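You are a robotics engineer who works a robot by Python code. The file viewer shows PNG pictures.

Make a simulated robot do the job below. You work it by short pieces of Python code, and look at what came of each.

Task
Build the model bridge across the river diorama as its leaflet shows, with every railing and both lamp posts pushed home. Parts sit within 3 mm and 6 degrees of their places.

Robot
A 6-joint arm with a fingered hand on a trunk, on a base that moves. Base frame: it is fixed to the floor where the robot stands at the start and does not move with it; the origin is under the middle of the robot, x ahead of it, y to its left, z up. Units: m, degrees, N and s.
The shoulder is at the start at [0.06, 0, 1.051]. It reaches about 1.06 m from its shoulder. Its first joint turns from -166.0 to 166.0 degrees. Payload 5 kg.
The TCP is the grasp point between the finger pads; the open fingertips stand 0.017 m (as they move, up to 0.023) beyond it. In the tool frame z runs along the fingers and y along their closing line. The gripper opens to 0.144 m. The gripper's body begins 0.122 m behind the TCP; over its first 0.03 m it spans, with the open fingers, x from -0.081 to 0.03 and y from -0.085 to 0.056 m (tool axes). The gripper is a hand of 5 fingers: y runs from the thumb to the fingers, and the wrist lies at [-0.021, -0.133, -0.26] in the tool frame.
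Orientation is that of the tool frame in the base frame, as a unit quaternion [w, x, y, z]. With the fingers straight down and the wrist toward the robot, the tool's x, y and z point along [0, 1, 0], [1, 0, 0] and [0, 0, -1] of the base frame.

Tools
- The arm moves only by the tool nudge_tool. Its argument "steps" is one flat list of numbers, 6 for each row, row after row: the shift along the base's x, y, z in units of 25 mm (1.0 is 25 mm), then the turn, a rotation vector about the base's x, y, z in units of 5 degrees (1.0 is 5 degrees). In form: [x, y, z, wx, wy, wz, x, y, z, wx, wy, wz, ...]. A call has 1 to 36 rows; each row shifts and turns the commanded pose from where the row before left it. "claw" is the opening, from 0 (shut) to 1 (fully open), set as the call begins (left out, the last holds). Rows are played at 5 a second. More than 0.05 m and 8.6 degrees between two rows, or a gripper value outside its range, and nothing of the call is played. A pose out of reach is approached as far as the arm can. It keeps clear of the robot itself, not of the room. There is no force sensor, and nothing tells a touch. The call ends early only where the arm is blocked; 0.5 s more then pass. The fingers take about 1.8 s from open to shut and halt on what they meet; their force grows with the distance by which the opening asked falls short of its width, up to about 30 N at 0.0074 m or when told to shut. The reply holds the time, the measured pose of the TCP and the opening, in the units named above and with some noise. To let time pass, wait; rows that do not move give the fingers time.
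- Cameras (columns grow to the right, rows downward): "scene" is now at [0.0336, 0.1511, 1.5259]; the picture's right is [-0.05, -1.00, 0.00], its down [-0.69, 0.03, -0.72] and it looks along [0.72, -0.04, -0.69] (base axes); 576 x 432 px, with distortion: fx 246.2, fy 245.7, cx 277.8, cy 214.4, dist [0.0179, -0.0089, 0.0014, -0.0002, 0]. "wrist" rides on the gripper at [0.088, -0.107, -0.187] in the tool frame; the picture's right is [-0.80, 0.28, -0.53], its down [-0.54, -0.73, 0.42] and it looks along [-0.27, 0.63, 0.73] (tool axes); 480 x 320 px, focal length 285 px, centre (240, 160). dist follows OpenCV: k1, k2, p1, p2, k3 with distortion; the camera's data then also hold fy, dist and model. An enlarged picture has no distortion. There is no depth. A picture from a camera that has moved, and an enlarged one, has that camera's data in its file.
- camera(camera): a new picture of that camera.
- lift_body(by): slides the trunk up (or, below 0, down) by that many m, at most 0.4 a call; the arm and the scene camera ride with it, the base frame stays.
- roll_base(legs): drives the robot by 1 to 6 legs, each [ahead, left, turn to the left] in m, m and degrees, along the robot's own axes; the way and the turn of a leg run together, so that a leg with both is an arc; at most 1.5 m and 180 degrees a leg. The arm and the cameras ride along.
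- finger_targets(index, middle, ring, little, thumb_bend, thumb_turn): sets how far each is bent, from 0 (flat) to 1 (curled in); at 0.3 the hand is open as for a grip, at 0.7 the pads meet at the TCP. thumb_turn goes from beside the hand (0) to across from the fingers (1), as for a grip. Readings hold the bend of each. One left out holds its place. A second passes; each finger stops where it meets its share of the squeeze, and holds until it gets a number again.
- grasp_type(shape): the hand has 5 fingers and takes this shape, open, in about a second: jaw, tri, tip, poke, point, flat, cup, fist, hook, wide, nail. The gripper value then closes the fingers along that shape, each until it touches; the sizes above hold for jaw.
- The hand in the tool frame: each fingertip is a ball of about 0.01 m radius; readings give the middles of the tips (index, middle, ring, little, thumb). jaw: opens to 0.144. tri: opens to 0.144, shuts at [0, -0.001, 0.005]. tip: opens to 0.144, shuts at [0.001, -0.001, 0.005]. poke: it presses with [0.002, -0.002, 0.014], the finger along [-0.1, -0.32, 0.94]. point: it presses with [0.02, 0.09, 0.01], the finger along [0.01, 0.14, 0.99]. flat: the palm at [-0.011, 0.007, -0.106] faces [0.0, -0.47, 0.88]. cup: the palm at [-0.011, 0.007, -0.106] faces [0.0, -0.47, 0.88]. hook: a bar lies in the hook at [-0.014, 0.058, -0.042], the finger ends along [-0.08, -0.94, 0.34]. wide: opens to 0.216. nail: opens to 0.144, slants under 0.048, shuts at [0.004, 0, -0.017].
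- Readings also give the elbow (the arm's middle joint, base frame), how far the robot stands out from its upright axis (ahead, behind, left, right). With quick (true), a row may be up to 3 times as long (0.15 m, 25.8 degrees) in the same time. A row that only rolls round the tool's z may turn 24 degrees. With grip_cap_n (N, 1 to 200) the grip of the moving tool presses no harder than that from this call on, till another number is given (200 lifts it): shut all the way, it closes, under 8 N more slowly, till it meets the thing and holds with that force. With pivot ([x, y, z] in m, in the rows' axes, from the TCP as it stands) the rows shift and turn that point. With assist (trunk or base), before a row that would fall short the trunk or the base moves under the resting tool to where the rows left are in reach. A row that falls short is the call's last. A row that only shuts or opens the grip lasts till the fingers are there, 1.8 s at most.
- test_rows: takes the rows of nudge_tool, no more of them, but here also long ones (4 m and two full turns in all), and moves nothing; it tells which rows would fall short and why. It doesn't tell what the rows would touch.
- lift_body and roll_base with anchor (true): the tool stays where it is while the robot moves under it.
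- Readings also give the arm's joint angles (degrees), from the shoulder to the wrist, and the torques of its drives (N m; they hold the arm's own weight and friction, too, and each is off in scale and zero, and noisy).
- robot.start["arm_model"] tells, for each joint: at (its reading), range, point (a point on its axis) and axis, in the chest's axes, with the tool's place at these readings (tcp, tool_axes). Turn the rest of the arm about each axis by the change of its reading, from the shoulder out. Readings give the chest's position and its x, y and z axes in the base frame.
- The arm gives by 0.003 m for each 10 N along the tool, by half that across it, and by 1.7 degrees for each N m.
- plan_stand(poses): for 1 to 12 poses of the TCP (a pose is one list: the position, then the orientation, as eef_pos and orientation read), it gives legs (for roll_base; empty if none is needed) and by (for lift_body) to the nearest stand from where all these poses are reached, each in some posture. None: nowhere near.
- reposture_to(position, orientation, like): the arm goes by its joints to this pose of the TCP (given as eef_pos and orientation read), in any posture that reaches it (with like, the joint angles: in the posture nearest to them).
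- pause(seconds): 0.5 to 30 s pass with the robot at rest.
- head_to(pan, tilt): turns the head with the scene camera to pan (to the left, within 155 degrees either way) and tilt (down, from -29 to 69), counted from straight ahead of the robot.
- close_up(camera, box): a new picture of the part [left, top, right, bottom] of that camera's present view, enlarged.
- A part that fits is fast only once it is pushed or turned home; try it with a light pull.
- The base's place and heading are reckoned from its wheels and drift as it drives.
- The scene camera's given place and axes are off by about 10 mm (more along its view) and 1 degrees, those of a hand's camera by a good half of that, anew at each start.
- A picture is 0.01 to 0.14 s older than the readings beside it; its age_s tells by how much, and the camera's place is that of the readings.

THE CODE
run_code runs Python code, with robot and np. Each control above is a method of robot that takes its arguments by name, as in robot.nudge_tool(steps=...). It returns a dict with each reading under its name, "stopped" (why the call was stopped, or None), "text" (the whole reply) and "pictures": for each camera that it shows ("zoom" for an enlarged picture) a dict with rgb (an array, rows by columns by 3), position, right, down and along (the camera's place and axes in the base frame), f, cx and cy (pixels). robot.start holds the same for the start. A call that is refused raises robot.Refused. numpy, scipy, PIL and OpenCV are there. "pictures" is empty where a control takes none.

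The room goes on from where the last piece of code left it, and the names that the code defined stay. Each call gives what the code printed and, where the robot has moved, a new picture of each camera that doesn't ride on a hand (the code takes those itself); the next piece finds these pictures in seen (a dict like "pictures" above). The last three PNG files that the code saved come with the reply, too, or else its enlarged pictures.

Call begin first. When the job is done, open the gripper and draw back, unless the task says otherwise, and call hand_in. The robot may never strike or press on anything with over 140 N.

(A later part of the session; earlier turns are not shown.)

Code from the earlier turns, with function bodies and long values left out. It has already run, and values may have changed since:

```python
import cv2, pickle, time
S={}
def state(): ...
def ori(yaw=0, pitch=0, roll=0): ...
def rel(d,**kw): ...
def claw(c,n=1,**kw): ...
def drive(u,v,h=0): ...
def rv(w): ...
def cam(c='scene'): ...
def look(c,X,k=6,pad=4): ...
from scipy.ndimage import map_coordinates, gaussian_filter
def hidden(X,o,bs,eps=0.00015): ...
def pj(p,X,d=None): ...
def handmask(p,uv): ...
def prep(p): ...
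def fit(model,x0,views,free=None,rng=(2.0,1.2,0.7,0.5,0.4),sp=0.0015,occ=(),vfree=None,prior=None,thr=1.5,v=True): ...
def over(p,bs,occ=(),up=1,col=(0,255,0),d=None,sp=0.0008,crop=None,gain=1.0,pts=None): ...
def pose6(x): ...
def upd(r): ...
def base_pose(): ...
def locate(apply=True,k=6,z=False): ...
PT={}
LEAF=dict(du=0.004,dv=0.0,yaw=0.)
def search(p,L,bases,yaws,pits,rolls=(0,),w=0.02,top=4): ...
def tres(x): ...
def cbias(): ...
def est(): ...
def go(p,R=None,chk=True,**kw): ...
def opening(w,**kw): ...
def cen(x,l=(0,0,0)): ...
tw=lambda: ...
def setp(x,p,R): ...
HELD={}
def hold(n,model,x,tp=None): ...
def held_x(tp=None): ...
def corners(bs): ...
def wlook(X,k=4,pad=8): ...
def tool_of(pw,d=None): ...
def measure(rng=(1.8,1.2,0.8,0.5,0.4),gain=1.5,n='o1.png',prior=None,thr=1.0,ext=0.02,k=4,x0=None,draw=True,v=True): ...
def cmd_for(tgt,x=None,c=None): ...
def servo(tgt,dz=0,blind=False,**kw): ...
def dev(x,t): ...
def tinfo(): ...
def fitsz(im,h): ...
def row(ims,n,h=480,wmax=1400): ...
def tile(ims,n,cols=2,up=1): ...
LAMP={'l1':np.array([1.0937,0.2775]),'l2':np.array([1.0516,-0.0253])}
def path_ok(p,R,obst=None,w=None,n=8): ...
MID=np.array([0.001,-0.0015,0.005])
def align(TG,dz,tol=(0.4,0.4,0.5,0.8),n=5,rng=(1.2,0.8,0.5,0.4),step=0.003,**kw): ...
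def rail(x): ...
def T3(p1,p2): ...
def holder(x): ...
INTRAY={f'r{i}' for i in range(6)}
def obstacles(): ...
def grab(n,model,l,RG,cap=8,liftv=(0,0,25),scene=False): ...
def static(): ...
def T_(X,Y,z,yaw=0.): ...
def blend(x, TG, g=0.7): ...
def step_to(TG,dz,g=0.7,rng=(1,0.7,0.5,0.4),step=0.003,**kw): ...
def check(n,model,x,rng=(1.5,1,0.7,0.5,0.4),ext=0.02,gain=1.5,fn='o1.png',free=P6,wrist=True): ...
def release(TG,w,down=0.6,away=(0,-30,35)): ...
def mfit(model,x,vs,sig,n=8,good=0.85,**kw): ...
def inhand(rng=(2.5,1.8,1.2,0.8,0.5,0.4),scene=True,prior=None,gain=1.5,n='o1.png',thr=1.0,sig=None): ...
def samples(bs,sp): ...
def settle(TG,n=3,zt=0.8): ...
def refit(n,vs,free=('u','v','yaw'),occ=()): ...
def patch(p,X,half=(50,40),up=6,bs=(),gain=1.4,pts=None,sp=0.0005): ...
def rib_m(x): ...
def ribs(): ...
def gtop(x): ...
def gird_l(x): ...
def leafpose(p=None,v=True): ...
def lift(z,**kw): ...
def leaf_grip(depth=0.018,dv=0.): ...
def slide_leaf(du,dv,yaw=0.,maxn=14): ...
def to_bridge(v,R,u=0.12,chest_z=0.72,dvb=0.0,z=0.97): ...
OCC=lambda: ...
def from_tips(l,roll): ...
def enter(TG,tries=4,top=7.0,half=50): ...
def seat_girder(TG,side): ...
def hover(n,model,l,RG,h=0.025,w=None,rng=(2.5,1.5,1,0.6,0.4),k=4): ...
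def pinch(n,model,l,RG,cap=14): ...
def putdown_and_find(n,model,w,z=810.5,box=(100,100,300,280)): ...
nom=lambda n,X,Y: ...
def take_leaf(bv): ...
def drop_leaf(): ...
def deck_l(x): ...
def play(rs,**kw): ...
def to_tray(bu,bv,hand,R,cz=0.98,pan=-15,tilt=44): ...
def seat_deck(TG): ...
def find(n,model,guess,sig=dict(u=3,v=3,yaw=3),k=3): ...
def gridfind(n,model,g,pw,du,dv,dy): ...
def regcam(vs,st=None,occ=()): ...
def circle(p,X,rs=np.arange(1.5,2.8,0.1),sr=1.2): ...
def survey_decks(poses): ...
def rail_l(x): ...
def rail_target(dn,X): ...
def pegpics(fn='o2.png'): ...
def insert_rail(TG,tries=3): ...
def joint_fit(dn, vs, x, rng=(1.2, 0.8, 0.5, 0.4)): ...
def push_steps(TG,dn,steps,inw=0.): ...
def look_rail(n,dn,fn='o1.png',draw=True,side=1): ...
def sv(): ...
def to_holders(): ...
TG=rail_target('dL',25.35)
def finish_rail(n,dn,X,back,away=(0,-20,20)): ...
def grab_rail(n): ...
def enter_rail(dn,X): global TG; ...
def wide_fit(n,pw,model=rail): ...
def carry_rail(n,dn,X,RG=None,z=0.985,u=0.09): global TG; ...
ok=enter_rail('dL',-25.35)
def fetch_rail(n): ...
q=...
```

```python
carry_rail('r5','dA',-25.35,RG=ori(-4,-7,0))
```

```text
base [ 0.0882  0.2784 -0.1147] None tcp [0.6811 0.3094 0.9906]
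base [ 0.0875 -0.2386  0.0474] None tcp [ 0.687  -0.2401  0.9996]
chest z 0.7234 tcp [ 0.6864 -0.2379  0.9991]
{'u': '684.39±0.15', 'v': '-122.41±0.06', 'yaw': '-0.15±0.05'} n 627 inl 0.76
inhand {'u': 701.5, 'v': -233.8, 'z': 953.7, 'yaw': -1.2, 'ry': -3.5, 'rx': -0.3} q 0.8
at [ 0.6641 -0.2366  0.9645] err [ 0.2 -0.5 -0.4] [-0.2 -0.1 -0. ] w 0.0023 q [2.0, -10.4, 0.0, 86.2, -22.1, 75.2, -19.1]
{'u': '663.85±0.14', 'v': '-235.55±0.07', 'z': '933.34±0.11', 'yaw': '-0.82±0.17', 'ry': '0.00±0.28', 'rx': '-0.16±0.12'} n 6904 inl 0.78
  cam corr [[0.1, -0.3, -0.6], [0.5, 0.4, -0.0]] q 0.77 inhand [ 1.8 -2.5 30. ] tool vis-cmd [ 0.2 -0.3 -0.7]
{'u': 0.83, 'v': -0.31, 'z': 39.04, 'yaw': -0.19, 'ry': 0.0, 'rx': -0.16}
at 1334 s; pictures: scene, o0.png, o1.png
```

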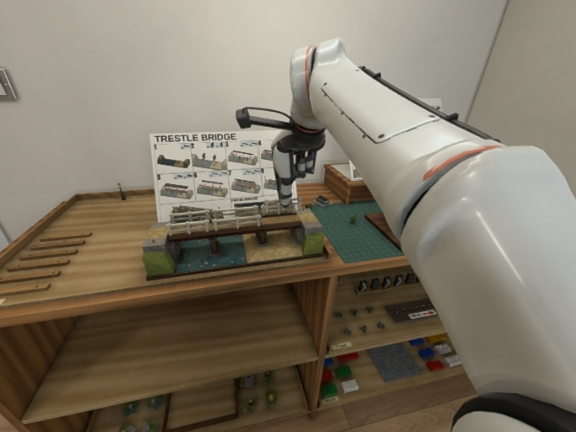

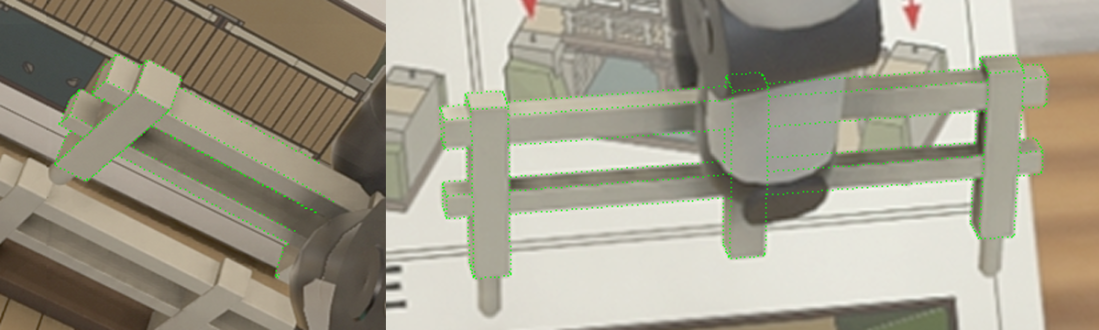

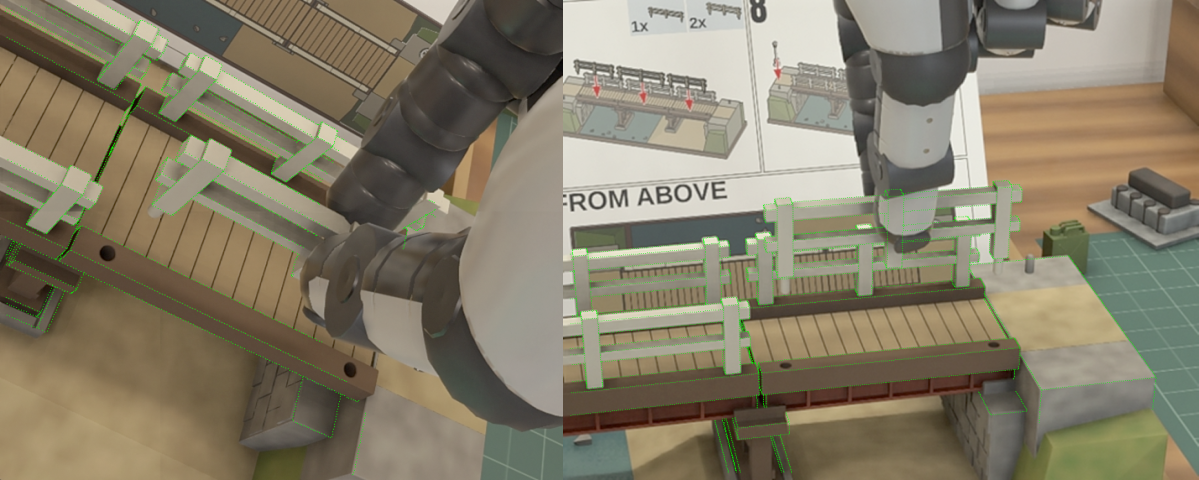

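```python
step_to(TG,27)
ok=enter_rail('dA',-25.35);print(ok)
```

```text
27 {'u': 0.35, 'v': -0.55, 'z': 27.91, 'yaw': -0.25, 'ry': -0.26, 'rx': -0.19} ([2.4, 10.5, 4.4], [-0.2, -11.8, 4.3]) 0.76
17 {'u': 0.37, 'v': 0.82, 'z': 16.97, 'yaw': 0.58, 'ry': 0.32, 'rx': 0.31} ([3.2, 10.0, 5.0], [0.7, -10.6, 3.8]) 0.76
11.5 {'u': 0.11, 'v': 0.58, 'z': 11.63, 'yaw': 0.57, 'ry': 0.09, 'rx': 0.15} ([3.2, 10.0, 5.0], [0.7, -10.6, 3.8]) 0.74
{'u': '688.32±0.06', 'v': '-235.51±0.05', 'yaw': '-0.42±0.09'} n 5405 inl 0.75
10.3 {'u': 0.37, 'v': 0.23, 'z': 9.73, 'yaw': -0.12, 'ry': 0.16, 'rx': 0.21} ([3.2, 10.0, 5.0], [0.7, -10.6, 3.8]) 0.74
5.3 {'u': -0.2, 'v': 0.28, 'z': 5.41, 'yaw': -0.37, 'ry': 0.39, 'rx': 0.05} ([3.2, 10.0, 5.0], [0.7, -10.6, 3.8]) 0.72
True
at 1338 s; pictures: scene, o1.png
```

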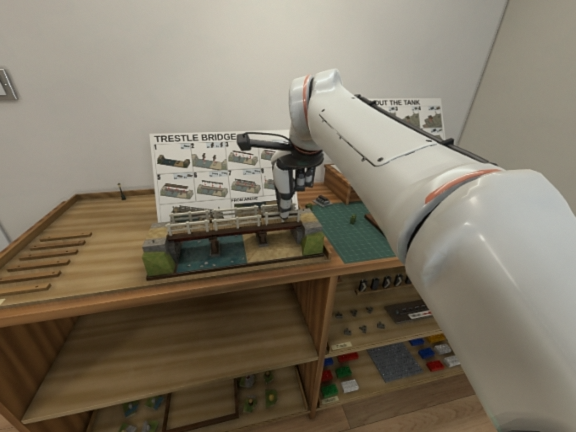

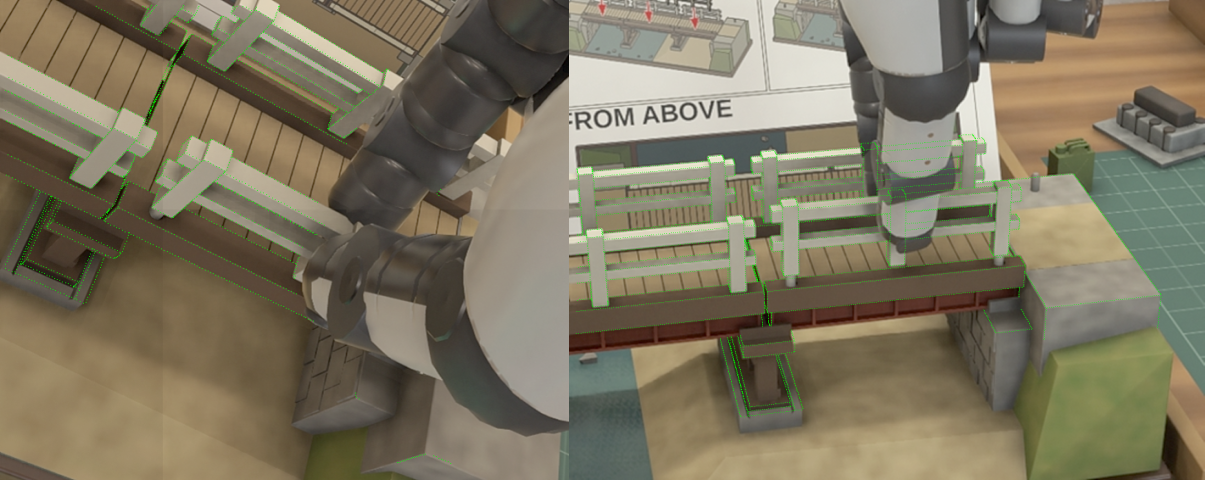

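```python
push_steps(TG,'dA',[2.3])
if dev(measure.x,TG)['z']<4.4:
    push_steps(TG,'dA',[2.4])
    push_steps(TG,'dA',[1.5,1.5,1.4],inw=0.1)
    finish_rail('r5','dA',-25.35,[-0.3,0,3.5])
```

```text
feet [-25.78  41.     3.5 ] [-25.85 -41.     3.31] deck z,ry 0.22 0.49 give [-0.2 -0.   0.5] J2,4 -20.71 -16.34
feet [-25.14  40.44   0.85] [-26.07 -41.55   0.75] deck z,ry 0.23 0.58 give [ 0.2 -0.3  0.4] J2,4 -20.03 -16.48
feet [-25.27  40.44   0.5 ] [-26.03 -41.56   0.65] deck z,ry 0.12 0.57 give [-0.6 -0.4  1.1] J2,4 -19.09 -14.99
feet [-25.24  40.49   0.49] [-26.17 -41.5    0.76] deck z,ry 0.05 0.66 give [-0.3 -0.2  2.1] J2,4 -17.31 -13.75
feet [-25.28  40.54   0.54] [-26.15 -41.46   0.76] deck z,ry 0.14 0.43 give [-0.6 -0.1  3.1] J2,4 -15.44 -12.74
([array([-25.37,  40.6 ,   0.55]), array([-25.8 , -41.4 ,   0.56])], {'u': -0.23, 'v': 0.02, 'z': -0.08, 'yaw': -0.54, 'ry': 0.68, 'rx': -0.25}, array([-0.1, -0.4,  0.3]))
{'u': '688.33±0.06', 'v': '-235.43±0.06', 'yaw': '-0.70±0.08'} n 5102 inl 0.76
at 1345 s; pictures: scene, o1.png
```

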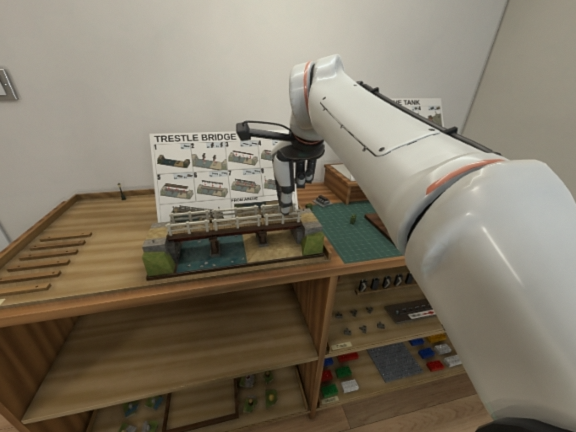

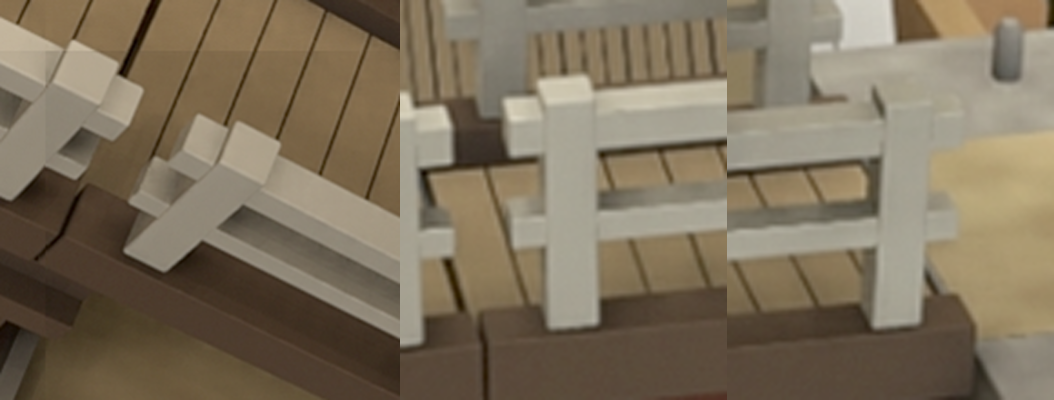

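```python
rel([0,0,25],step=0.012,v=False)
PEGV={'R':[],'L':[]}
def pegviews(key,P,k=6):
    X=np.array([P+np.array([a,b,c]) for a in(-0.03,0.03) for b in(-0.025,0.035) for c in(-0.005,0.012)])
    pw=wlook(X,4);ps=look('scene',np.r_[X,X+[0,0.05*np.sign(-0.123-P[1]),0.02]]);regcam([pw,ps]);PEGV[key]+=[pw,ps];print('q',fit.q,fit.DV.round(1).tolist());return pw,ps
PR=np.array([0.728,-0.314,0.888])
go([0.722,-0.314,0.96],ori(0,-6,0),step=0.01)
pw,ps=pegviews('R',PR)
row([patch(pw,PR,(60,60),3,pts=[PR,PR+[0,0,0.007]]),patch(ps,PR,(40,40),5,pts=[PR,PR+[0,0,0.007]]),over(pw,static(),gain=1.3)],'o1.png',360)
```

```text
at [ 0.7216 -0.3139  0.9588] err [0.9 0.3 0.2] [-0.1 -0.1  0.1] w 0.0132 q [13.3, -1.6, 0.0, 79.1, -9.6, 71.3, -34.7]
q 0.7808383233532934 [[0.4, 0.1, 0.0, -0.4, -0.3, 0.8], [0.8, 0.5, -0.5, -1.3, 0.7, 0.9]]
at 1348 s; pictures: scene, o1.png
```

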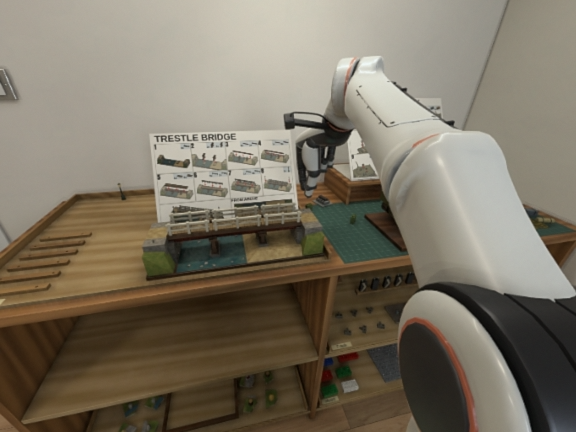

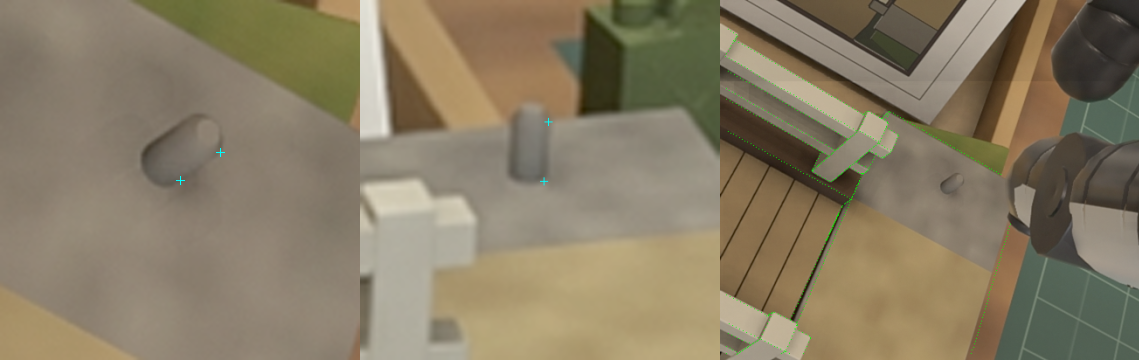

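```python
def rpts(model,x,p,plan=None,sp=0.5,d=None):
    m=model(x);P,R=pose6(x);cp=p['position'] if d is None else p['position']+d[:3]/1000;c=R.T@(cp-P)*1000;out=[];tg=[];pl=[];k_=0
    for (z0,r0,z1,r1) in m['segs']:
        n=plan[k_] if plan else max(2,int(np.hypot(z1-z0,r1-r0)/sp));pl.append(n);k_+=1
        t=(np.arange(n)+.5)/n;V=c-[0,0,(z0+z1)/2];k=(r1-r0)/(z1-z0);cs=(k*V[2]+(r0+r1)/2)/np.hypot(V[0],V[1]);a0=np.arctan2(V[1],V[0]);da=np.arccos(np.clip(cs,-1,1))
        for s in(-1,1):
            a=a0+s*da;e=np.array([np.cos(a),np.sin(a),0]);out.append(np.outer(r0+(r1-r0)*t,e)+np.outer(z0+(z1-z0)*t,[0,0,1]));tg.append(np.tile((r1-r0)*e+[0,0,z1-z0],(n,1)))
    for (z,r,a1,a2) in m['rings']:
        n=plan[k_] if plan else max(3,int(np.radians(a2-a1)*r/sp));pl.append(n);k_+=1
        a=np.arctan2(c[1],c[0])+np.radians(a1+(a2-a1)*(np.arange(n)+.5)/n);out.append(np.c_[r*np.cos(a),r*np.sin(a),z+0*a]);tg.append(np.c_[-np.sin(a),np.cos(a),0*a])
    X=np.concatenate(out)/1000@R.T+P;T=np.concatenate(tg)@R.T;return X,T/np.linalg.norm(T,axis=1)[:,None],pl
def rvis(p,X,occ=(),hand=True):
    uv=pj(p,X);h,w=p['rgb'].shape[:2];ok=(uv[:,0]>6)&(uv[:,0]<w-7)&(uv[:,1]>6)&(uv[:,1]<h-7)
    if len(occ) and ok.any(): ok[ok]&=~hidden(X[ok],p['position'],list(occ))
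    if hand and ok.any(): ok[ok]&=~handmask(p,uv[ok])
    return ok,uv
def rfit(model,x0,views,free,rng=(2,1.2,0.7,0.5,0.4),sp=0.4,occ=(),prior=None,thr=0.8,v=True,hand=True):
    x=dict(x0);prior=prior or {}
    for rg in rng:
        obs=[]
        for p in views:
            g_=prep(p);X,T,pl=rpts(model,x,p,sp=sp);ok,uv=rvis(p,X,occ,hand)
            if ok.sum()<3: continue
            X=X[ok];uv=uv[ok];tg=pj(p,X+1e-4*T[ok])-uv;tg/=np.linalg.norm(tg,axis=1)[:,None]+1e-12;n=np.c_[-tg[:,1],tg[:,0]]
            ppm=p['f']/np.median((X-p['position'])@p['along'])/1000;W=max(rg*ppm,1.5);s=np.arange(-np.ceil(W)-1,np.ceil(W)+1.1,0.5);pr=0
            for a in np.linspace(-1,1,3):
                q=uv[:,None]+n[:,None]*s[None,:,None]+tg[:,None]*a
                pr=pr+np.stack([map_coordinates(g,[q[...,1],q[...,0]],order=1,mode='nearest') for g in g_],-1)/3
            gm=np.linalg.norm(pr[:,2:]-pr[:,:-2],axis=-1)/1.73;s=s[1:-1]
            pk=np.zeros_like(gm,bool);pk[:,1:-1]=(gm[:,1:-1]>=gm[:,:-2])&(gm[:,1:-1]>gm[:,2:])
            sc=np.sqrt(gm)*pk*np.exp(-0.5*(s/(W*0.8))**2);j=np.clip(sc.argmax(1),1,len(s)-2);ii=np.arange(len(j));g0,g1,g2=gm[ii,j-1],gm[ii,j],gm[ii,j+1]
            off=s[j]+0.25*np.clip((g0-g2)/np.minimum(g0-2*g1+g2,-1e-6),-1,1);w=np.clip((g1-thr)/4,0,1)*(sc.max(1)>0)
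            obs.append((p,pl,ok,uv+n*off[:,None],n,np.sqrt(w),W))
        def rf(y):
            xx=dict(x,**dict(zip(free,y)));return np.concatenate([np.einsum('ij,ij->i',pj(o[0],rpts(model,xx,o[0],o[1])[0][o[2]])-o[3],o[4]) for o in obs])
        w0=np.concatenate([o[5] for o in obs]);sc=np.concatenate([np.full(len(o[5]),max(0.6,o[6]/3)) for o in obs])
        y=np.array([x[f] for f in free],float);y0=np.array([x0[f] for f in free],float);sg=np.array([prior.get(f,5) for f in free],float)
        r0=rf(y);J=np.stack([(rf(y+np.eye(len(y))[k]*0.01)-r0)/0.01 for k in range(len(y))],1);dy=np.zeros(len(y))
        for it in range(6):
            r=r0+J@dy;w=w0**2/(1+(r/(sc*(2 if it==0 else 1)))**2)/4;Hs=J.T@(J*w[:,None])+np.diag(1/sg**2);dy=-np.linalg.solve(Hs,J.T@(w*r0)+(y-y0)/sg**2)
        x.update(zip(free,map(float,y+dy)))
    sd=np.sqrt(np.diag(np.linalg.inv(Hs)));r=r0+J@dy;rfit.q=float(np.mean((np.abs(r)<1)*(w0>0.3)));rfit.sd=dict(zip(free,sd))
    if v: print({f:f'{x[f]:.2f}±{s_:.2f}' for f,s_ in zip(free,sd)},'n',len(r),'inl',round(rfit.q,2))
    return x
def rover(p,items,c,half=(60,60),up=3,gain=1.4,hand=True,sp=0.5):
    c=pj(p,np.array([c],float))[0].round().astype(int);x0,y0=max(0,c[0]-half[0]),max(0,c[1]-half[1]);im=p['rgb'][y0:c[1]+half[1],x0:c[0]+half[0]]
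    im=cv2.resize(np.clip((im/255.)**(1/gain)*255,0,255).astype(np.uint8),None,fx=up,fy=up,interpolation=cv2.INTER_CUBIC)
    for (m,x),col in zip(items,((0,255,0),(255,255,0),(0,255,255))):
        X,T,_=rpts(m,x,p,sp=sp);ok,uv=rvis(p,X,(),hand)
        for a,b in ((uv[ok]-[x0,y0]+.5)*up-.5).round().astype(int):
            if 0<=b<im.shape[0] and 0<=a<im.shape[1]: im[b,a]=col
    return im
def peg(x): return dict(segs=[(0.2,x['r'],x['h']-x['c'],x['r']),(x['h']-x['c'],x['r'],x['h'],x['rt'])],rings=[(0,x['r'],-80,80),(x['h'],x['rt'],110,250)])
PEG={'R':dict(u=729.5,v=-312.4,z=888.0,yaw=0.,rx=0.,ry=0.,r=2.,h=8.,c=2.,rt=1.3)}
go([0.735,-0.29,0.955],ori(-25,-6,0),step=0.008,astep=3)
pegviews('R',PR)
PEG['R']=rfit(peg,PEG['R'],PEGV['R'],['u','v','z','r','h','c','rt'],prior=dict(c=0.5,rt=0.5,z=1))
row([rover(p,[(peg,PEG['R'])],cen(PEG['R'],(0,0,4)),(40,40) if i%2==0 else (22,22),4 if i%2==0 else 7) for i,p in enumerate(PEGV['R'])],'o1.png',300)
```

```text
at [ 0.7346 -0.2913  0.9539] err [1.  1.7 0.1] [-0.2  0.4  0. ] w 0.0132 q [0.6, -0.8, 0.0, 79.1, -39.2, 73.5, 6.7]
q 0.7658767772511849 [[0.5, 0.6, -0.1, 0.5, -0.4, 1.1], [0.8, 0.6, -0.4, -1.2, 0.6, 1.0]]
{'u': '728.17±0.23', 'v': '-312.03±0.14', 'z': '888.84±0.31', 'r': '2.12±0.09', 'h': '7.83±0.47', 'c': '1.95±0.43', 'rt': '1.05±0.32'} n 177 inl 0.95
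at 1351 s; pictures: scene, o1.png
```

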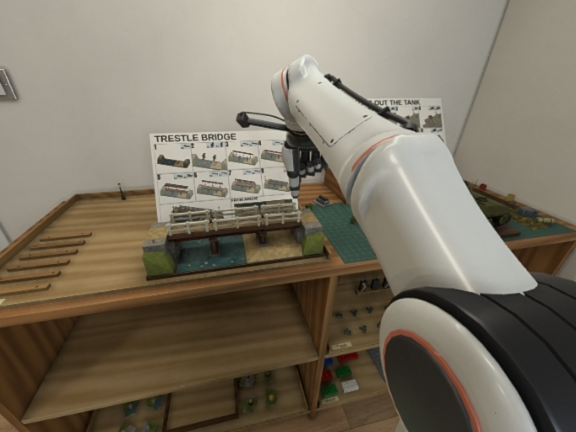

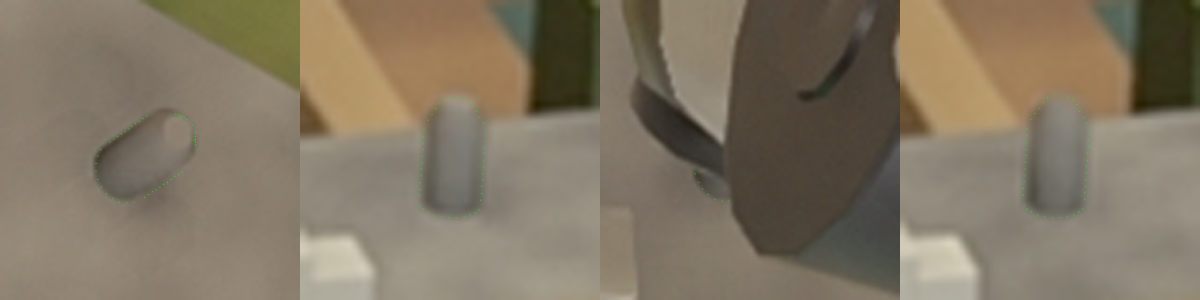

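```python
go([0.69,-0.24,1.0],ori(0,-6,0),step=0.012,astep=3,v=False)
to_bridge(0.04,ori(0,-6,0),u=0.07,z=0.99)
PL=np.array([0.6492,0.0662,0.8885])
go([0.645,0.060,0.96],ori(0,-6,0),step=0.008)
pegviews('L',PL)
PEG['L']=rfit(peg,dict(PEG['R'],u=649.2,v=66.2),PEGV['L'],['u','v','z','r','h','c','rt'],prior=dict(c=0.5,rt=0.5,z=1,h=0.5))
row([rover(p,[(peg,PEG['L'])],cen(PEG['L'],(0,0,4)),(40,40) if i%2==0 else (22,22),4 if i%2==0 else 7) for i,p in enumerate(PEGV['L'])],'o1.png',300)
```

```text
base [0.068  0.0377 0.073 ] None tcp [0.6865 0.0379 0.9994]
{'u': '687.60±0.25', 'v': '-123.30±0.07', 'yaw': '-0.06±0.09'} n 595 inl 0.64
at [0.6449 0.0603 0.9605] err [-1.1 -0.5 -0.3] [ 0.2 -0.1 -0.3] w 0.0132 q [-0.3, -12.1, 0.0, 89.4, -19.7, 70.0, -19.1]
q 0.816793893129771 [[0.3, -0.7, 0.2, -0.8, -0.2, 0.4], [1.1, 0.0, -0.1, -0.2, 1.0, -0.1]]
{'u': '648.60±0.29', 'v': '67.30±0.15', 'z': '888.75±0.44', 'r': '2.04±0.10', 'h': '8.03±0.41', 'c': '1.83±0.45', 'rt': '1.35±0.27'} n 120 inl 0.88
at 1361 s; pictures: scene, o1.png
```

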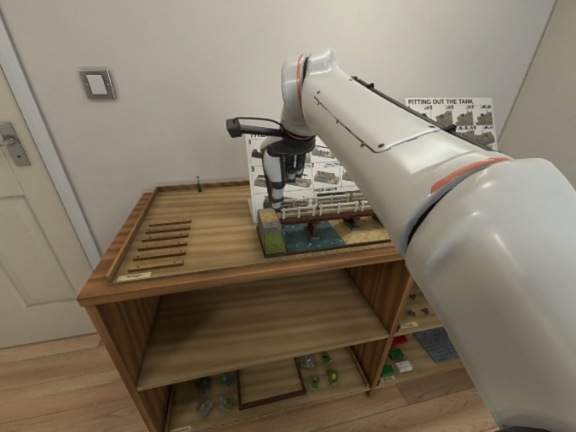

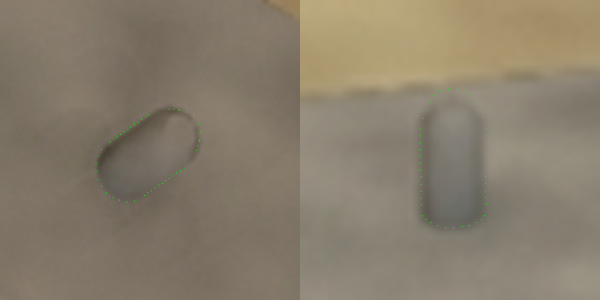

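```python
for cz in (0.82,0.92):
    search([1.0937,0.2775,0.862],LEAF,[(0.23,0.26,cz)],[0,-20],[-10,-15,-20,-25,-30],w=0.025,top=10);print()
```

```text
(26, (0, -30, 0), (0.23, 0.26, 0.82), 106, 26, 93, [0.0, 21.0, 0.0, 91.0, 16.0, 1.0, -17.0])
   (25, (-20, -30, 0), (0.23, 0.26, 0.82), 162, 25, 174, [-8.0, 23.0, 0.0, 88.0, -88.0, 30.0, 83.0])
   (23, (0, -25, 0), (0.23, 0.26, 0.82), 106, 23, 92, [0.0, 22.0, 0.0, 86.0, -1.0, 11.0, -5.0])
   (21, (-20, -25, 0), (0.23, 0.26, 0.82), 160, 21, 169, [-8.0, 24.0, 0.0, 83.0, -70.0, 32.0, 65.0])
   (19, (0, -20, 0), (0.23, 0.26, 0.82), 105, 19, 91, [0.0, 25.0, 0.0, 80.0, -4.0, 21.0, -7.0])
   (17, (-20, -20, 0), (0.23, 0.26, 0.82), 160, 17, 163, [-7.0, 26.0, 0.0, 77.0, -56.0, 36.0, 49.0])
   (15, (0, -15, 0), (0.23, 0.26, 0.82), 105, 15, 89, [0.0, 27.0, 0.0, 73.0, -7.0, 32.0, -9.0])
   (14, (-20, -15, 0), (0.23, 0.26, 0.82), 158, 14, 156, [-6.0, 29.0, 0.0, 71.0, -47.0, 42.0, 36.0])
   (11, (0, -10, 0), (0.23, 0.26, 0.82), 105, 11, 87, [0.0, 31.0, 0.0, 66.0, -11.0, 42.0, -12.0])
   (10, (-20, -10, 0), (0.23, 0.26, 0.82), 156, 10, 148, [-5.0, 32.0, 0.0, 64.0, -40.0, 50.0, 25.0])

   (26, (0, -30, 0), (0.23, 0.26, 0.92), 106, 26, 93, [0.0, 27.0, 0.0, 97.0, 1.0, -13.0, 5.0])
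   (25, (-20, -30, 0), (0.23, 0.26, 0.92), 162, 25, 174, [-8.0, 29.0, 0.0, 94.0, -112.0, 31.0, 110.0])
   (23, (0, -25, 0), (0.23, 0.26, 0.92), 106, 23, 92, [0.0, 28.0, 0.0, 93.0, -8.0, -3.0, 9.0])
   (21, (-20, -25, 0), (0.23, 0.26, 0.92), 160, 21, 169, [-8.0, 30.0, 0.0, 90.0, -94.0, 28.0, 93.0])
   (19, (0, -20, 0), (0.23, 0.26, 0.92), 105, 19, 91, [0.0, 29.0, 0.0, 88.0, 1.0, 7.0, -5.0])
   (17, (-20, -20, 0), (0.23, 0.26, 0.92), 160, 17, 163, [-7.0, 31.0, 0.0, 85.0, -74.0, 28.0, 73.0])
   (15, (0, -15, 0), (0.23, 0.26, 0.92), 105, 15, 89, [0.0, 31.0, 0.0, 82.0, -3.0, 17.0, -6.0])
   (14, (-20, -15, 0), (0.23, 0.26, 0.92), 158, 14, 156, [-6.0, 32.0, 0.0, 80.0, -57.0, 32.0, 54.0])
   (11, (0, -10, 0), (0.23, 0.26, 0.92), 105, 11, 87, [0.0, 33.0, 0.0, 76.0, -6.0, 27.0, -8.0])
   (10, (-20, -10, 0), (0.23, 0.26, 0.92), 156, 10, 148, [-5.0, 34.0, 0.0, 74.0, -45.0, 37.0, 40.0])
at 1361 s; pictures: none, as the robot has not moved
```

```python
go([0.67,0.04,1.0],ori(0,-6,0),step=0.012,v=False)
lift(0.77);drive(0.10,0.27);drive(0.225,0.27);upd(robot.head_to(pan=-13,tilt=28));locate()
RL=ori(0,-18,0)
go([0.95,0.27,0.97],RL,astep=2,v=False)
go([1.05,0.262,0.90],RL,step=0.01)
L1=np.array([1.0937,0.2775,0.8105])
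def lampbox(P,m=0.014): return np.array([P+np.array([a,b,c]) for a in(-m,m) for b in(-m,m) for c in(-0.002,0.072)])
pw=wlook(lampbox(L1),6);ps=look('scene',lampbox(L1));LV=[pw,ps]
row([pw['rgb'],patch(ps,L1+[0,0,0.033],(40,70),4,pts=[L1,L1+[0,0,0.065]])],'o1.png',560)
```

```text
chest z 0.7677 tcp [0.6698 0.0409 1.0466]
base [ 0.0984  0.2686 -0.0734] None tcp [0.7011 0.2699 1.047 ]
base [ 0.2273  0.2717 -0.2589] None tcp [0.8277 0.2702 1.0468]
{'u': '686.87±0.60', 'v': '-122.11±0.10', 'yaw': '-0.37±0.17'} n 503 inl 0.38
at [1.0511 0.2623 0.8998] err [-1.6 -1.4  1.4] [ 0.  -0.2 -0.1] w 0.0132 q [2.8, 17.6, 0.0, 76.0, -4.5, 36.2, -15.3]
at 1372 s; pictures: scene, o1.png
```

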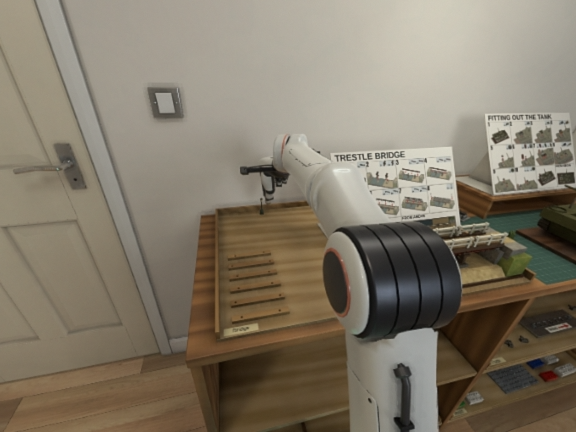

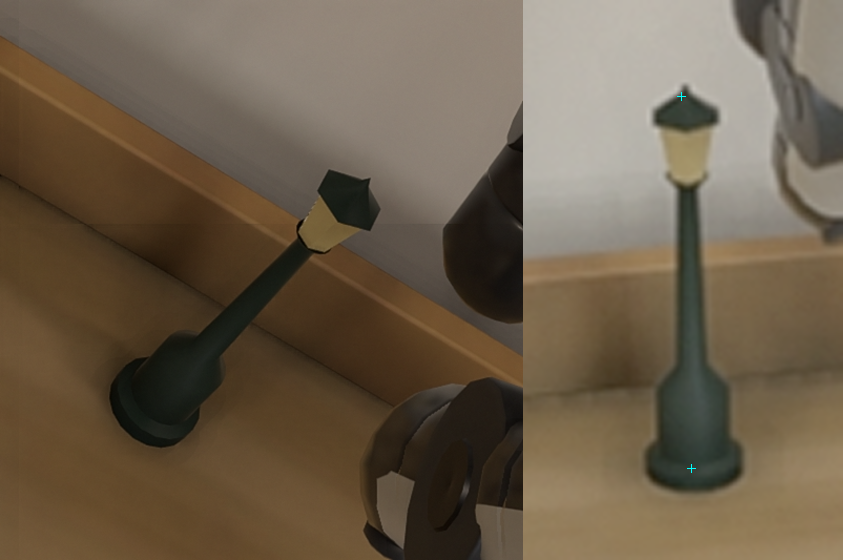

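```python
def lamp(x):
    return dict(segs=[(0.3,x['r0'],x['z0'],x['r0']),(x['z0']+2.5,x['r1'],x['z1'],x['r1']),(x['z2']+1,x['r2'],x['z3']-3,x['r3']),(x['z3']+1.5,x['r4'],x['z4']-3.5,x['r5']),(x['z5']-1.3,0.6,x['z5'],0.1)],
                rings=[(0,x['r0'],-85,85),(x['z0'],x['r0'],95,125),(x['z0'],x['r0'],235,265)])
LM=dict(u=1093.7,v=277.,z=810.5,yaw=0.,rx=0.,ry=0.,r0=7.7,z0=3.,r1=5.7,z1=14.,z2=18.,r2=2.4,z3=50.,r3=1.7,r4=3.,z4=60.,r5=3.7,z5=67.)
go([1.045,0.24,0.865],ori(-25,-20,0),step=0.008,astep=2)
LV.append(wlook(lampbox(L1),6))
x=rfit(lamp,LM,[LV[0],LV[2]],['u','v','z'],rng=(3,2,1.2,0.7))
x=rfit(lamp,x,[LV[0],LV[2]],['u','v','z','r0','z0','r1','r2','r3','r4','r5','z5'],rng=(1.2,0.7,0.5,0.4),prior=dict(z=2))
row([rover(p,[(lamp,x)],cen(x,(0,0,33)),(170,170) if p['cam']=='wrist' else (30,65),2 if p['cam']=='wrist' else 5) for p in LV],'o1.png',520)
```

```text
at [1.0432 0.2408 0.8662] err [ 0.7 -2.1  0.1] [ 0.  -0.2 -0.2] w 0.0132 q [-4.5, 17.5, 0.0, 81.9, -55.3, 41.4, 44.8]
{'u': '1093.45±0.10', 'v': '277.78±0.06', 'z': '809.85±0.13'} n 602 inl 0.84
{'u': '1093.55±0.10', 'v': '277.73±0.05', 'z': '809.86±0.14', 'r0': '7.83±0.05', 'z0': '2.86±0.25', 'r1': '5.89±0.04', 'r2': '2.52±0.04', 'r3': '1.70±0.04', 'r4': '2.95±0.11', 'r5': '3.92±0.11', 'z5': '67.27±0.27'} n 604 inl 0.97
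at 1375 s; pictures: scene, o1.png
```

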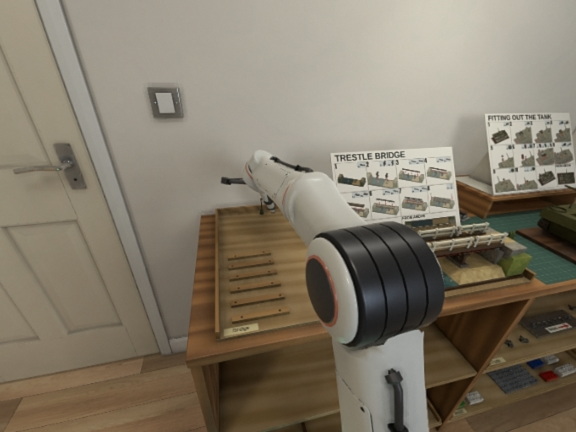

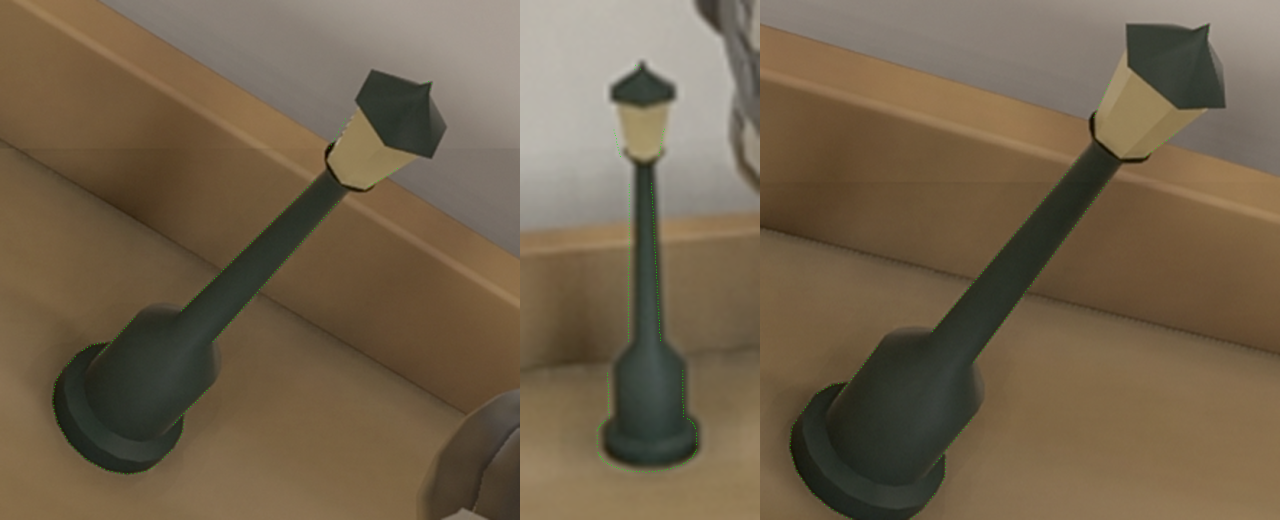

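```python
_rpts0=rpts
def rpts(model,x,p,plan=None,sp=0.5,d=None):
    m=model(x);ln=m.get('lines',[])
    X,T,pl=_rpts0(model,x,p,plan[0] if plan else None,sp,d)
    P,R=pose6(x);c=R.T@(p['position']-P)*1000
    sel=plan[1] if plan else [i for i,(a,b,nn,lim) in enumerate(ln) if np.dot(nn,c-a)/np.linalg.norm((c-a)[:2])>lim]
    for i in sel:
        a,b=ln[i][:2];t=(np.arange(9)+.5)/9;X=np.r_[X,(a+np.outer(t,b-a))/1000@R.T+P];T=np.r_[T,np.tile(R@(b-a)/np.linalg.norm(b-a),(9,1))]
    return X,T,(pl,sel)
_lamp0=lamp
def lamph(x):
    m=_lamp0(x);e=lambda a:np.array([np.cos(np.radians(a)),np.sin(np.radians(a)),0]);m['segs']=m['segs'][:3]+m['segs'][4:]
    m['lines']=[(x['rr']*e(a)+[0,0,x['zr']],x['rr']*e(a+60)+[0,0,x['zr']],e(a+30),-0.4) for a in range(30,390,60)];return m
LM=dict(x,rr=5.7,zr=60.)
best=max(((rfit(lamph,dict(LM,yaw=a),[LV[0],LV[2]],['yaw','rr','zr'],rng=(1.2,0.7,0.5,0.4),prior=dict(yaw=20),v=False),rfit.q) for a in(-20,0,20)),key=lambda t:t[1])
x=best[0];print({k:round(x[k],2) for k in('yaw','rr','zr')},best[1]);LM=dict(x)
row([rover(p,[(lamph,x)],cen(x,(0,0,58)),(55,55),4) for p in (LV[0],LV[2])],'o1.png',440)
```

```text
{'yaw': -38.67, 'rr': 5.91, 'zr': 61.51} 0.9870759289176091
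at 1375 s; pictures: o1.png
```

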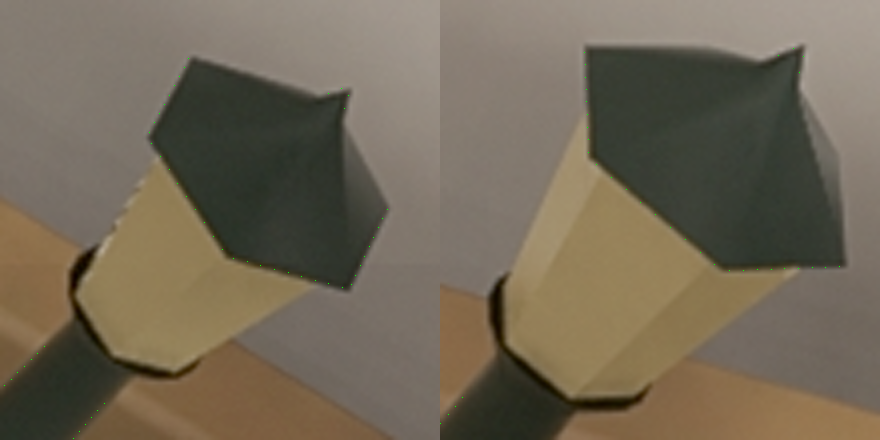

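```python
search([1.0935,0.2777,0.869],LEAF,[(0.227,0.27,0.77),(0.227,0.40,0.77)],[-38.7,-60,-98.7],[0,-4,-8,-12],w=0.025,top=24);
```

```text
   (15, (-38.7, -12, 0), (0.227, 0.27, 0.77), 165, 15, 141, [-9.0, 39.0, 0.0, 46.0, -60.0, 75.0, 35.0])
   (15, (-38.7, -12, 0), (0.227, 0.4, 0.77), 165, 15, 141, [2.0, 37.0, 0.0, 50.0, -51.0, 65.0, 28.0])
   (10, (-38.7, -8, 0), (0.227, 0.27, 0.77), 164, 10, 128, [-8.0, 43.0, 0.0, 37.0, -57.0, 82.0, 27.0])
   (10, (-38.7, -8, 0), (0.227, 0.4, 0.77), 164, 10, 128, [3.0, 41.0, 0.0, 40.0, -48.0, 73.0, 20.0])
at 1375 s; pictures: none, as the robot has not moved
```

```python
search([1.0935,0.2777,0.869],LEAF,[(0.23,0.33,0.80)],[-38.7],[-4,-7,-10],rolls=(-10,-5,0,5,10),w=0.025,top=24);
```

```text
(18, (-38.7, -10, 10), (0.23, 0.33, 0.8), 152, 18, 161, [-1.0, 31.0, 0.0, 63.0, -44.0, 53.0, 41.0])
   (16, (-38.7, -7, 10), (0.23, 0.33, 0.8), 151, 16, 152, [0.0, 33.0, 0.0, 59.0, -41.0, 58.0, 36.0])
   (16, (-38.7, -10, 5), (0.23, 0.33, 0.8), 158, 16, 148, [-2.0, 34.0, 0.0, 58.0, -49.0, 60.0, 38.0])
   (14, (-38.7, -4, 10), (0.23, 0.33, 0.8), 150, 14, 142, [1.0, 35.0, 0.0, 54.0, -38.0, 63.0, 31.0])
   (13, (-38.7, -7, 5), (0.23, 0.33, 0.8), 157, 13, 139, [-1.0, 36.0, 0.0, 53.0, -46.0, 65.0, 33.0])
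   (12, (-38.7, -10, 0), (0.23, 0.33, 0.8), 165, 12, 134, [-4.0, 37.0, 0.0, 52.0, -54.0, 68.0, 34.0])
   (10, (-38.7, -4, 5), (0.23, 0.33, 0.8), 157, 10, 129, [-1.0, 39.0, 0.0, 48.0, -44.0, 70.0, 28.0])
   (8, (-38.7, -7, 0), (0.23, 0.33, 0.8), 164, 8, 125, [-3.0, 40.0, 0.0, 47.0, -52.0, 73.0, 29.0])
   (7, (-38.7, -10, -5), (0.23, 0.33, 0.8), 172, 7, 120, [-5.0, 41.0, 0.0, 46.0, -59.0, 75.0, 30.0])
   (5, (-38.7, -4, 0), (0.23, 0.33, 0.8), 163, 5, 115, [-2.0, 43.0, 0.0, 40.0, -50.0, 78.0, 23.0])
   (3, (-38.7, -7, -5), (0.23, 0.33, 0.8), 171, 3, 111, [-4.0, 44.0, 0.0, 39.0, -57.0, 81.0, 24.0])
   (2, (-38.7, -10, -10), (0.23, 0.33, 0.8), 179, 2, 106, [-6.0, 46.0, 0.0, 37.0, -65.0, 83.0, 24.0])
at 1375 s; pictures: none, as the robot has not moved
```

```python
PT['l1']=dict(LM)
go([1.0,0.25,0.94],ori(-25,-15,0),step=0.012,astep=2,v=False)
lift(0.80);drive(0.228,0.33)
opening(0.024);state()
RG=ori(-38.7,-7,7)
del LAMP['l1']
def lamp_hover(n,RG,h=0.03,lz=55.,views=None):
    x=PT[n];G=cen(x,(0,0,lz))
    go(G-RG@MID+[0,0,h],RG,step=0.005,astep=2,v=False)
    pw=wlook(lampbox(cen(x,(0,0,0)),0.018),6);best=None
    for du,dv in((0,0),(3,0),(-3,0),(0,3),(0,-3),(6,0),(-6,0),(0,6),(0,-6)):
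        y=rfit(lamph,dict(x,u=x['u']+du,v=x['v']+dv),[pw],['u','v','yaw'],rng=(3,2,1.2,0.7,0.5),v=False)
        if best is None or rfit.q>best[0]: best=(rfit.q,y)
        if rfit.q>0.8: break
    q,y=best;print('hover',dev(y,x),round(q,2),tinfo()[:2]);lamp_hover.pw=pw
    row([rover(pw,[(lamph,y)],cen(y,(0,0,40)),(220,200),2),over(cam('wrist'),[],gain=1.4,pts=tw())],'o0.png',420)
    if q>0.6: PT[n]=y
    return q
go(cen(PT['l1'],(0,0,55))+[-0.03,0,0.07],RG,step=0.01,astep=2,v=False)
q=lamp_hover('l1',RG,h=0.035)
```

```text
chest z 0.7998 tcp [1.0004 0.2508 0.9719]
base [ 0.2274  0.3292 -0.2468] None tcp [1.0006 0.3097 0.9708]
hover {'u': 1.31, 'v': 0.89, 'z': 0.0, 'yaw': -0.8, 'ry': 0.0, 'rx': 0.0} 0.95 ([0.6, 21.1, 5.9], [0.6, -22.8, 4.3])
at 1385 s; pictures: scene, o0.png
```

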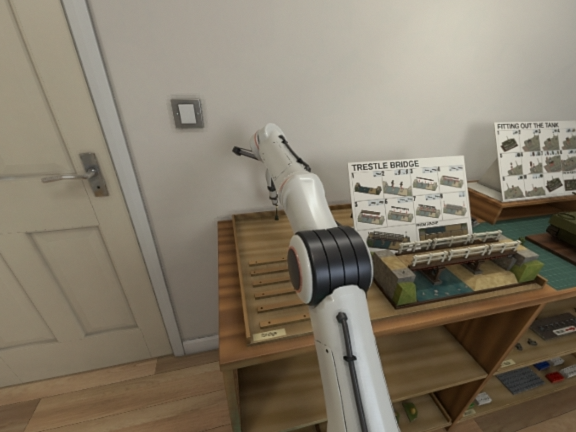

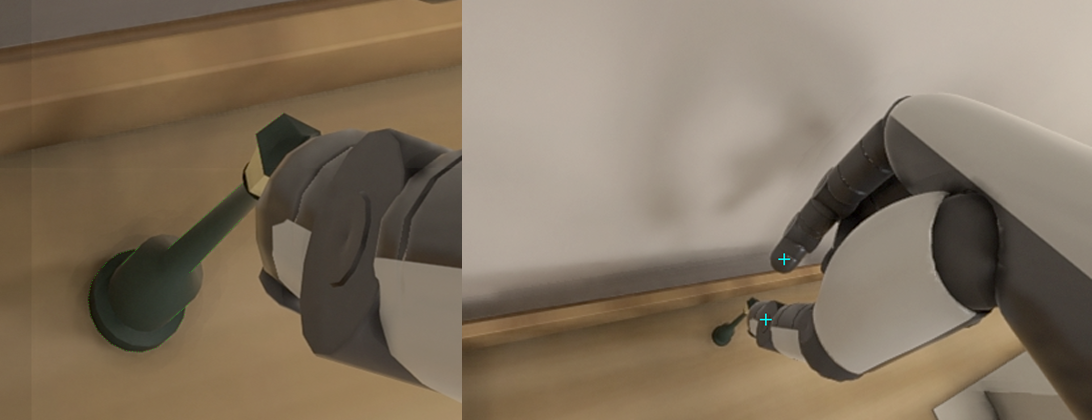

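```python
q=lamp_hover('l1',RG,h=0.016)
q=lamp_hover('l1',RG,h=0.0)
x=PT['l1'];p_,R_=tool_of(lamp_hover.pw);print('lantern in tool',(R_.T@(cen(x,(0,0,55))-p_)*1000).round(1))
ps=look('scene',lampbox(cen(x,(0,0,0)),0.03));row([rover(ps,[],cen(x,(0,0,45)),(60,80),4)],'o1.png',500)
```

```text
hover {'u': -0.36, 'v': -0.26, 'z': 0.0, 'yaw': 0.52, 'ry': 0.0, 'rx': 0.0} 0.99 ([0.6, 21.1, 5.9], [0.6, -22.8, 4.3])
hover {'u': -0.03, 'v': -0.14, 'z': 0.0, 'yaw': 0.19, 'ry': 0.0, 'rx': 0.0} 0.95 ([0.6, 21.1, 5.9], [0.6, -22.8, 4.3])
lantern in tool [ 0.8 -2.   4.8]
at 1388 s; pictures: scene, o0.png, o1.png
```

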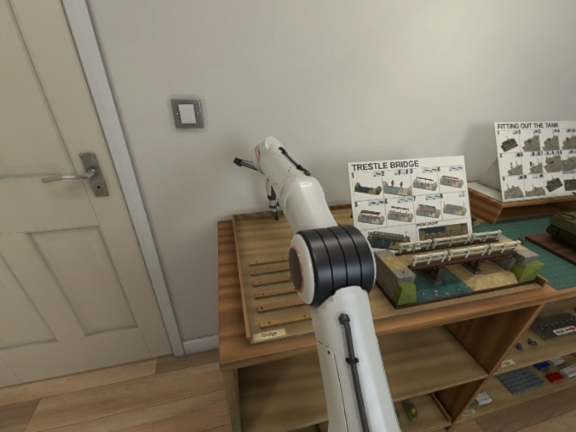

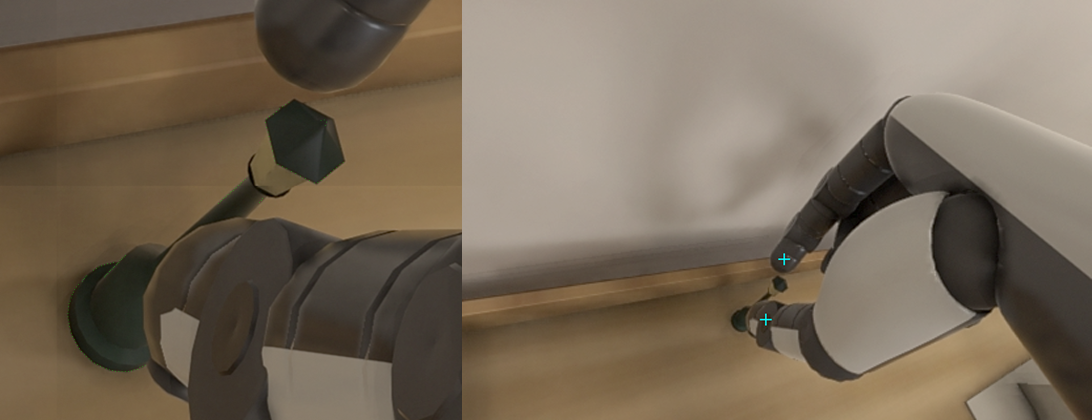

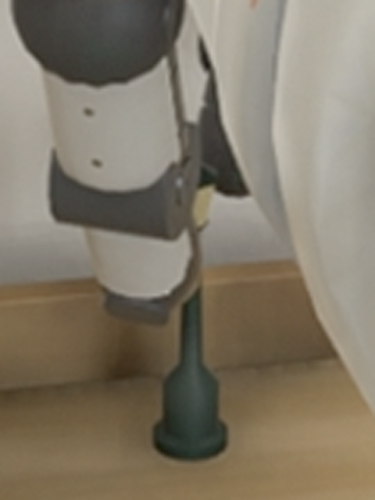

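```python
r=claw(0,grip_cap_n=8);hold('l1',lamph,PT['l1']);print(r['grip_width'],tinfo()[:2])
def lamp_in(v=True,scene=True,fn='o1.png',x0=None,multi=True,free=('u','v','z','rx','ry')):
    x=x0 or held_x();box=np.array([cen(x,(a,b,c)) for a in(-16,16) for b in(-16,16) for c in(-3,68)])
    pw=wlook(box,6);tp=tool_of(pw);vs=[pw]
    if x0 is None: x=held_x(tp)
    if scene: vs.append(look('scene',box))
    best=None;P,R=pose6(x);G=cen(x,(0,0,55))
    for a,b in ((0,0),(4,0),(-4,0),(0,4),(0,-4),(4,4),(-4,-4),(4,-4),(-4,4),(9,0),(-9,0),(0,9),(0,-9))[:13 if multi else 1]:
        R2=rv(np.radians([a,b,0]))@R;y0=setp(x,G-R2@[0,0,0.055],R2)
        y=rfit(lamph,y0,vs,list(free),rng=(2.5,1.5,1,0.6,0.4),prior=dict(u=3,v=3,z=1.5,rx=4,ry=4),v=False)
        if best is None or rfit.q>best[0]: best=(rfit.q,y)
        if rfit.q>0.8: break
    q,y=best;hold(HELD['n'],lamph,y,tp);ax=pose6(y)[1][:,2]
    print('foot',[round(y[k],1) for k in('u','v','z')],'lean u,v',np.degrees(ax[:2]).round(1),'yaw',round(y['yaw'],1),'q',round(q,2),'lantern in tool',(tp[1].T@(cen(y,(0,0,55))-tp[0])*1000).round(1),tinfo()[:2])
    row([rover(p,[(lamph,y)],cen(y,(0,0,33)),(170,170) if p['cam']=='wrist' else (45,100),2 if p['cam']=='wrist' else 4) for p in vs],fn,480);lamp_in.vs=vs;return y
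y=lamp_in(fn='o0.png')
rel([0,0,4],step=0.002,v=False)
y=lamp_in()
```

```text
0.0066 ([2.1, 12.3, 4.8], [0.4, -11.5, 3.1])
foot [1098.5, 275.2, 810.3] lean u,v [-1.9 -0.1] yaw -38.8 q 0.67 lantern in tool [-0.1  1.6  4.9] ([2.1, 12.3, 4.8], [0.4, -11.5, 3.1])
foot [1097.9, 275.4, 815.4] lean u,v [-2.2  0.4] yaw -38.8 q 0.81 lantern in tool [0.3 0.9 4.2] ([2.1, 12.3, 4.8], [0.4, -11.5, 3.1])
at 1390 s; pictures: scene, o0.png, o1.png
```

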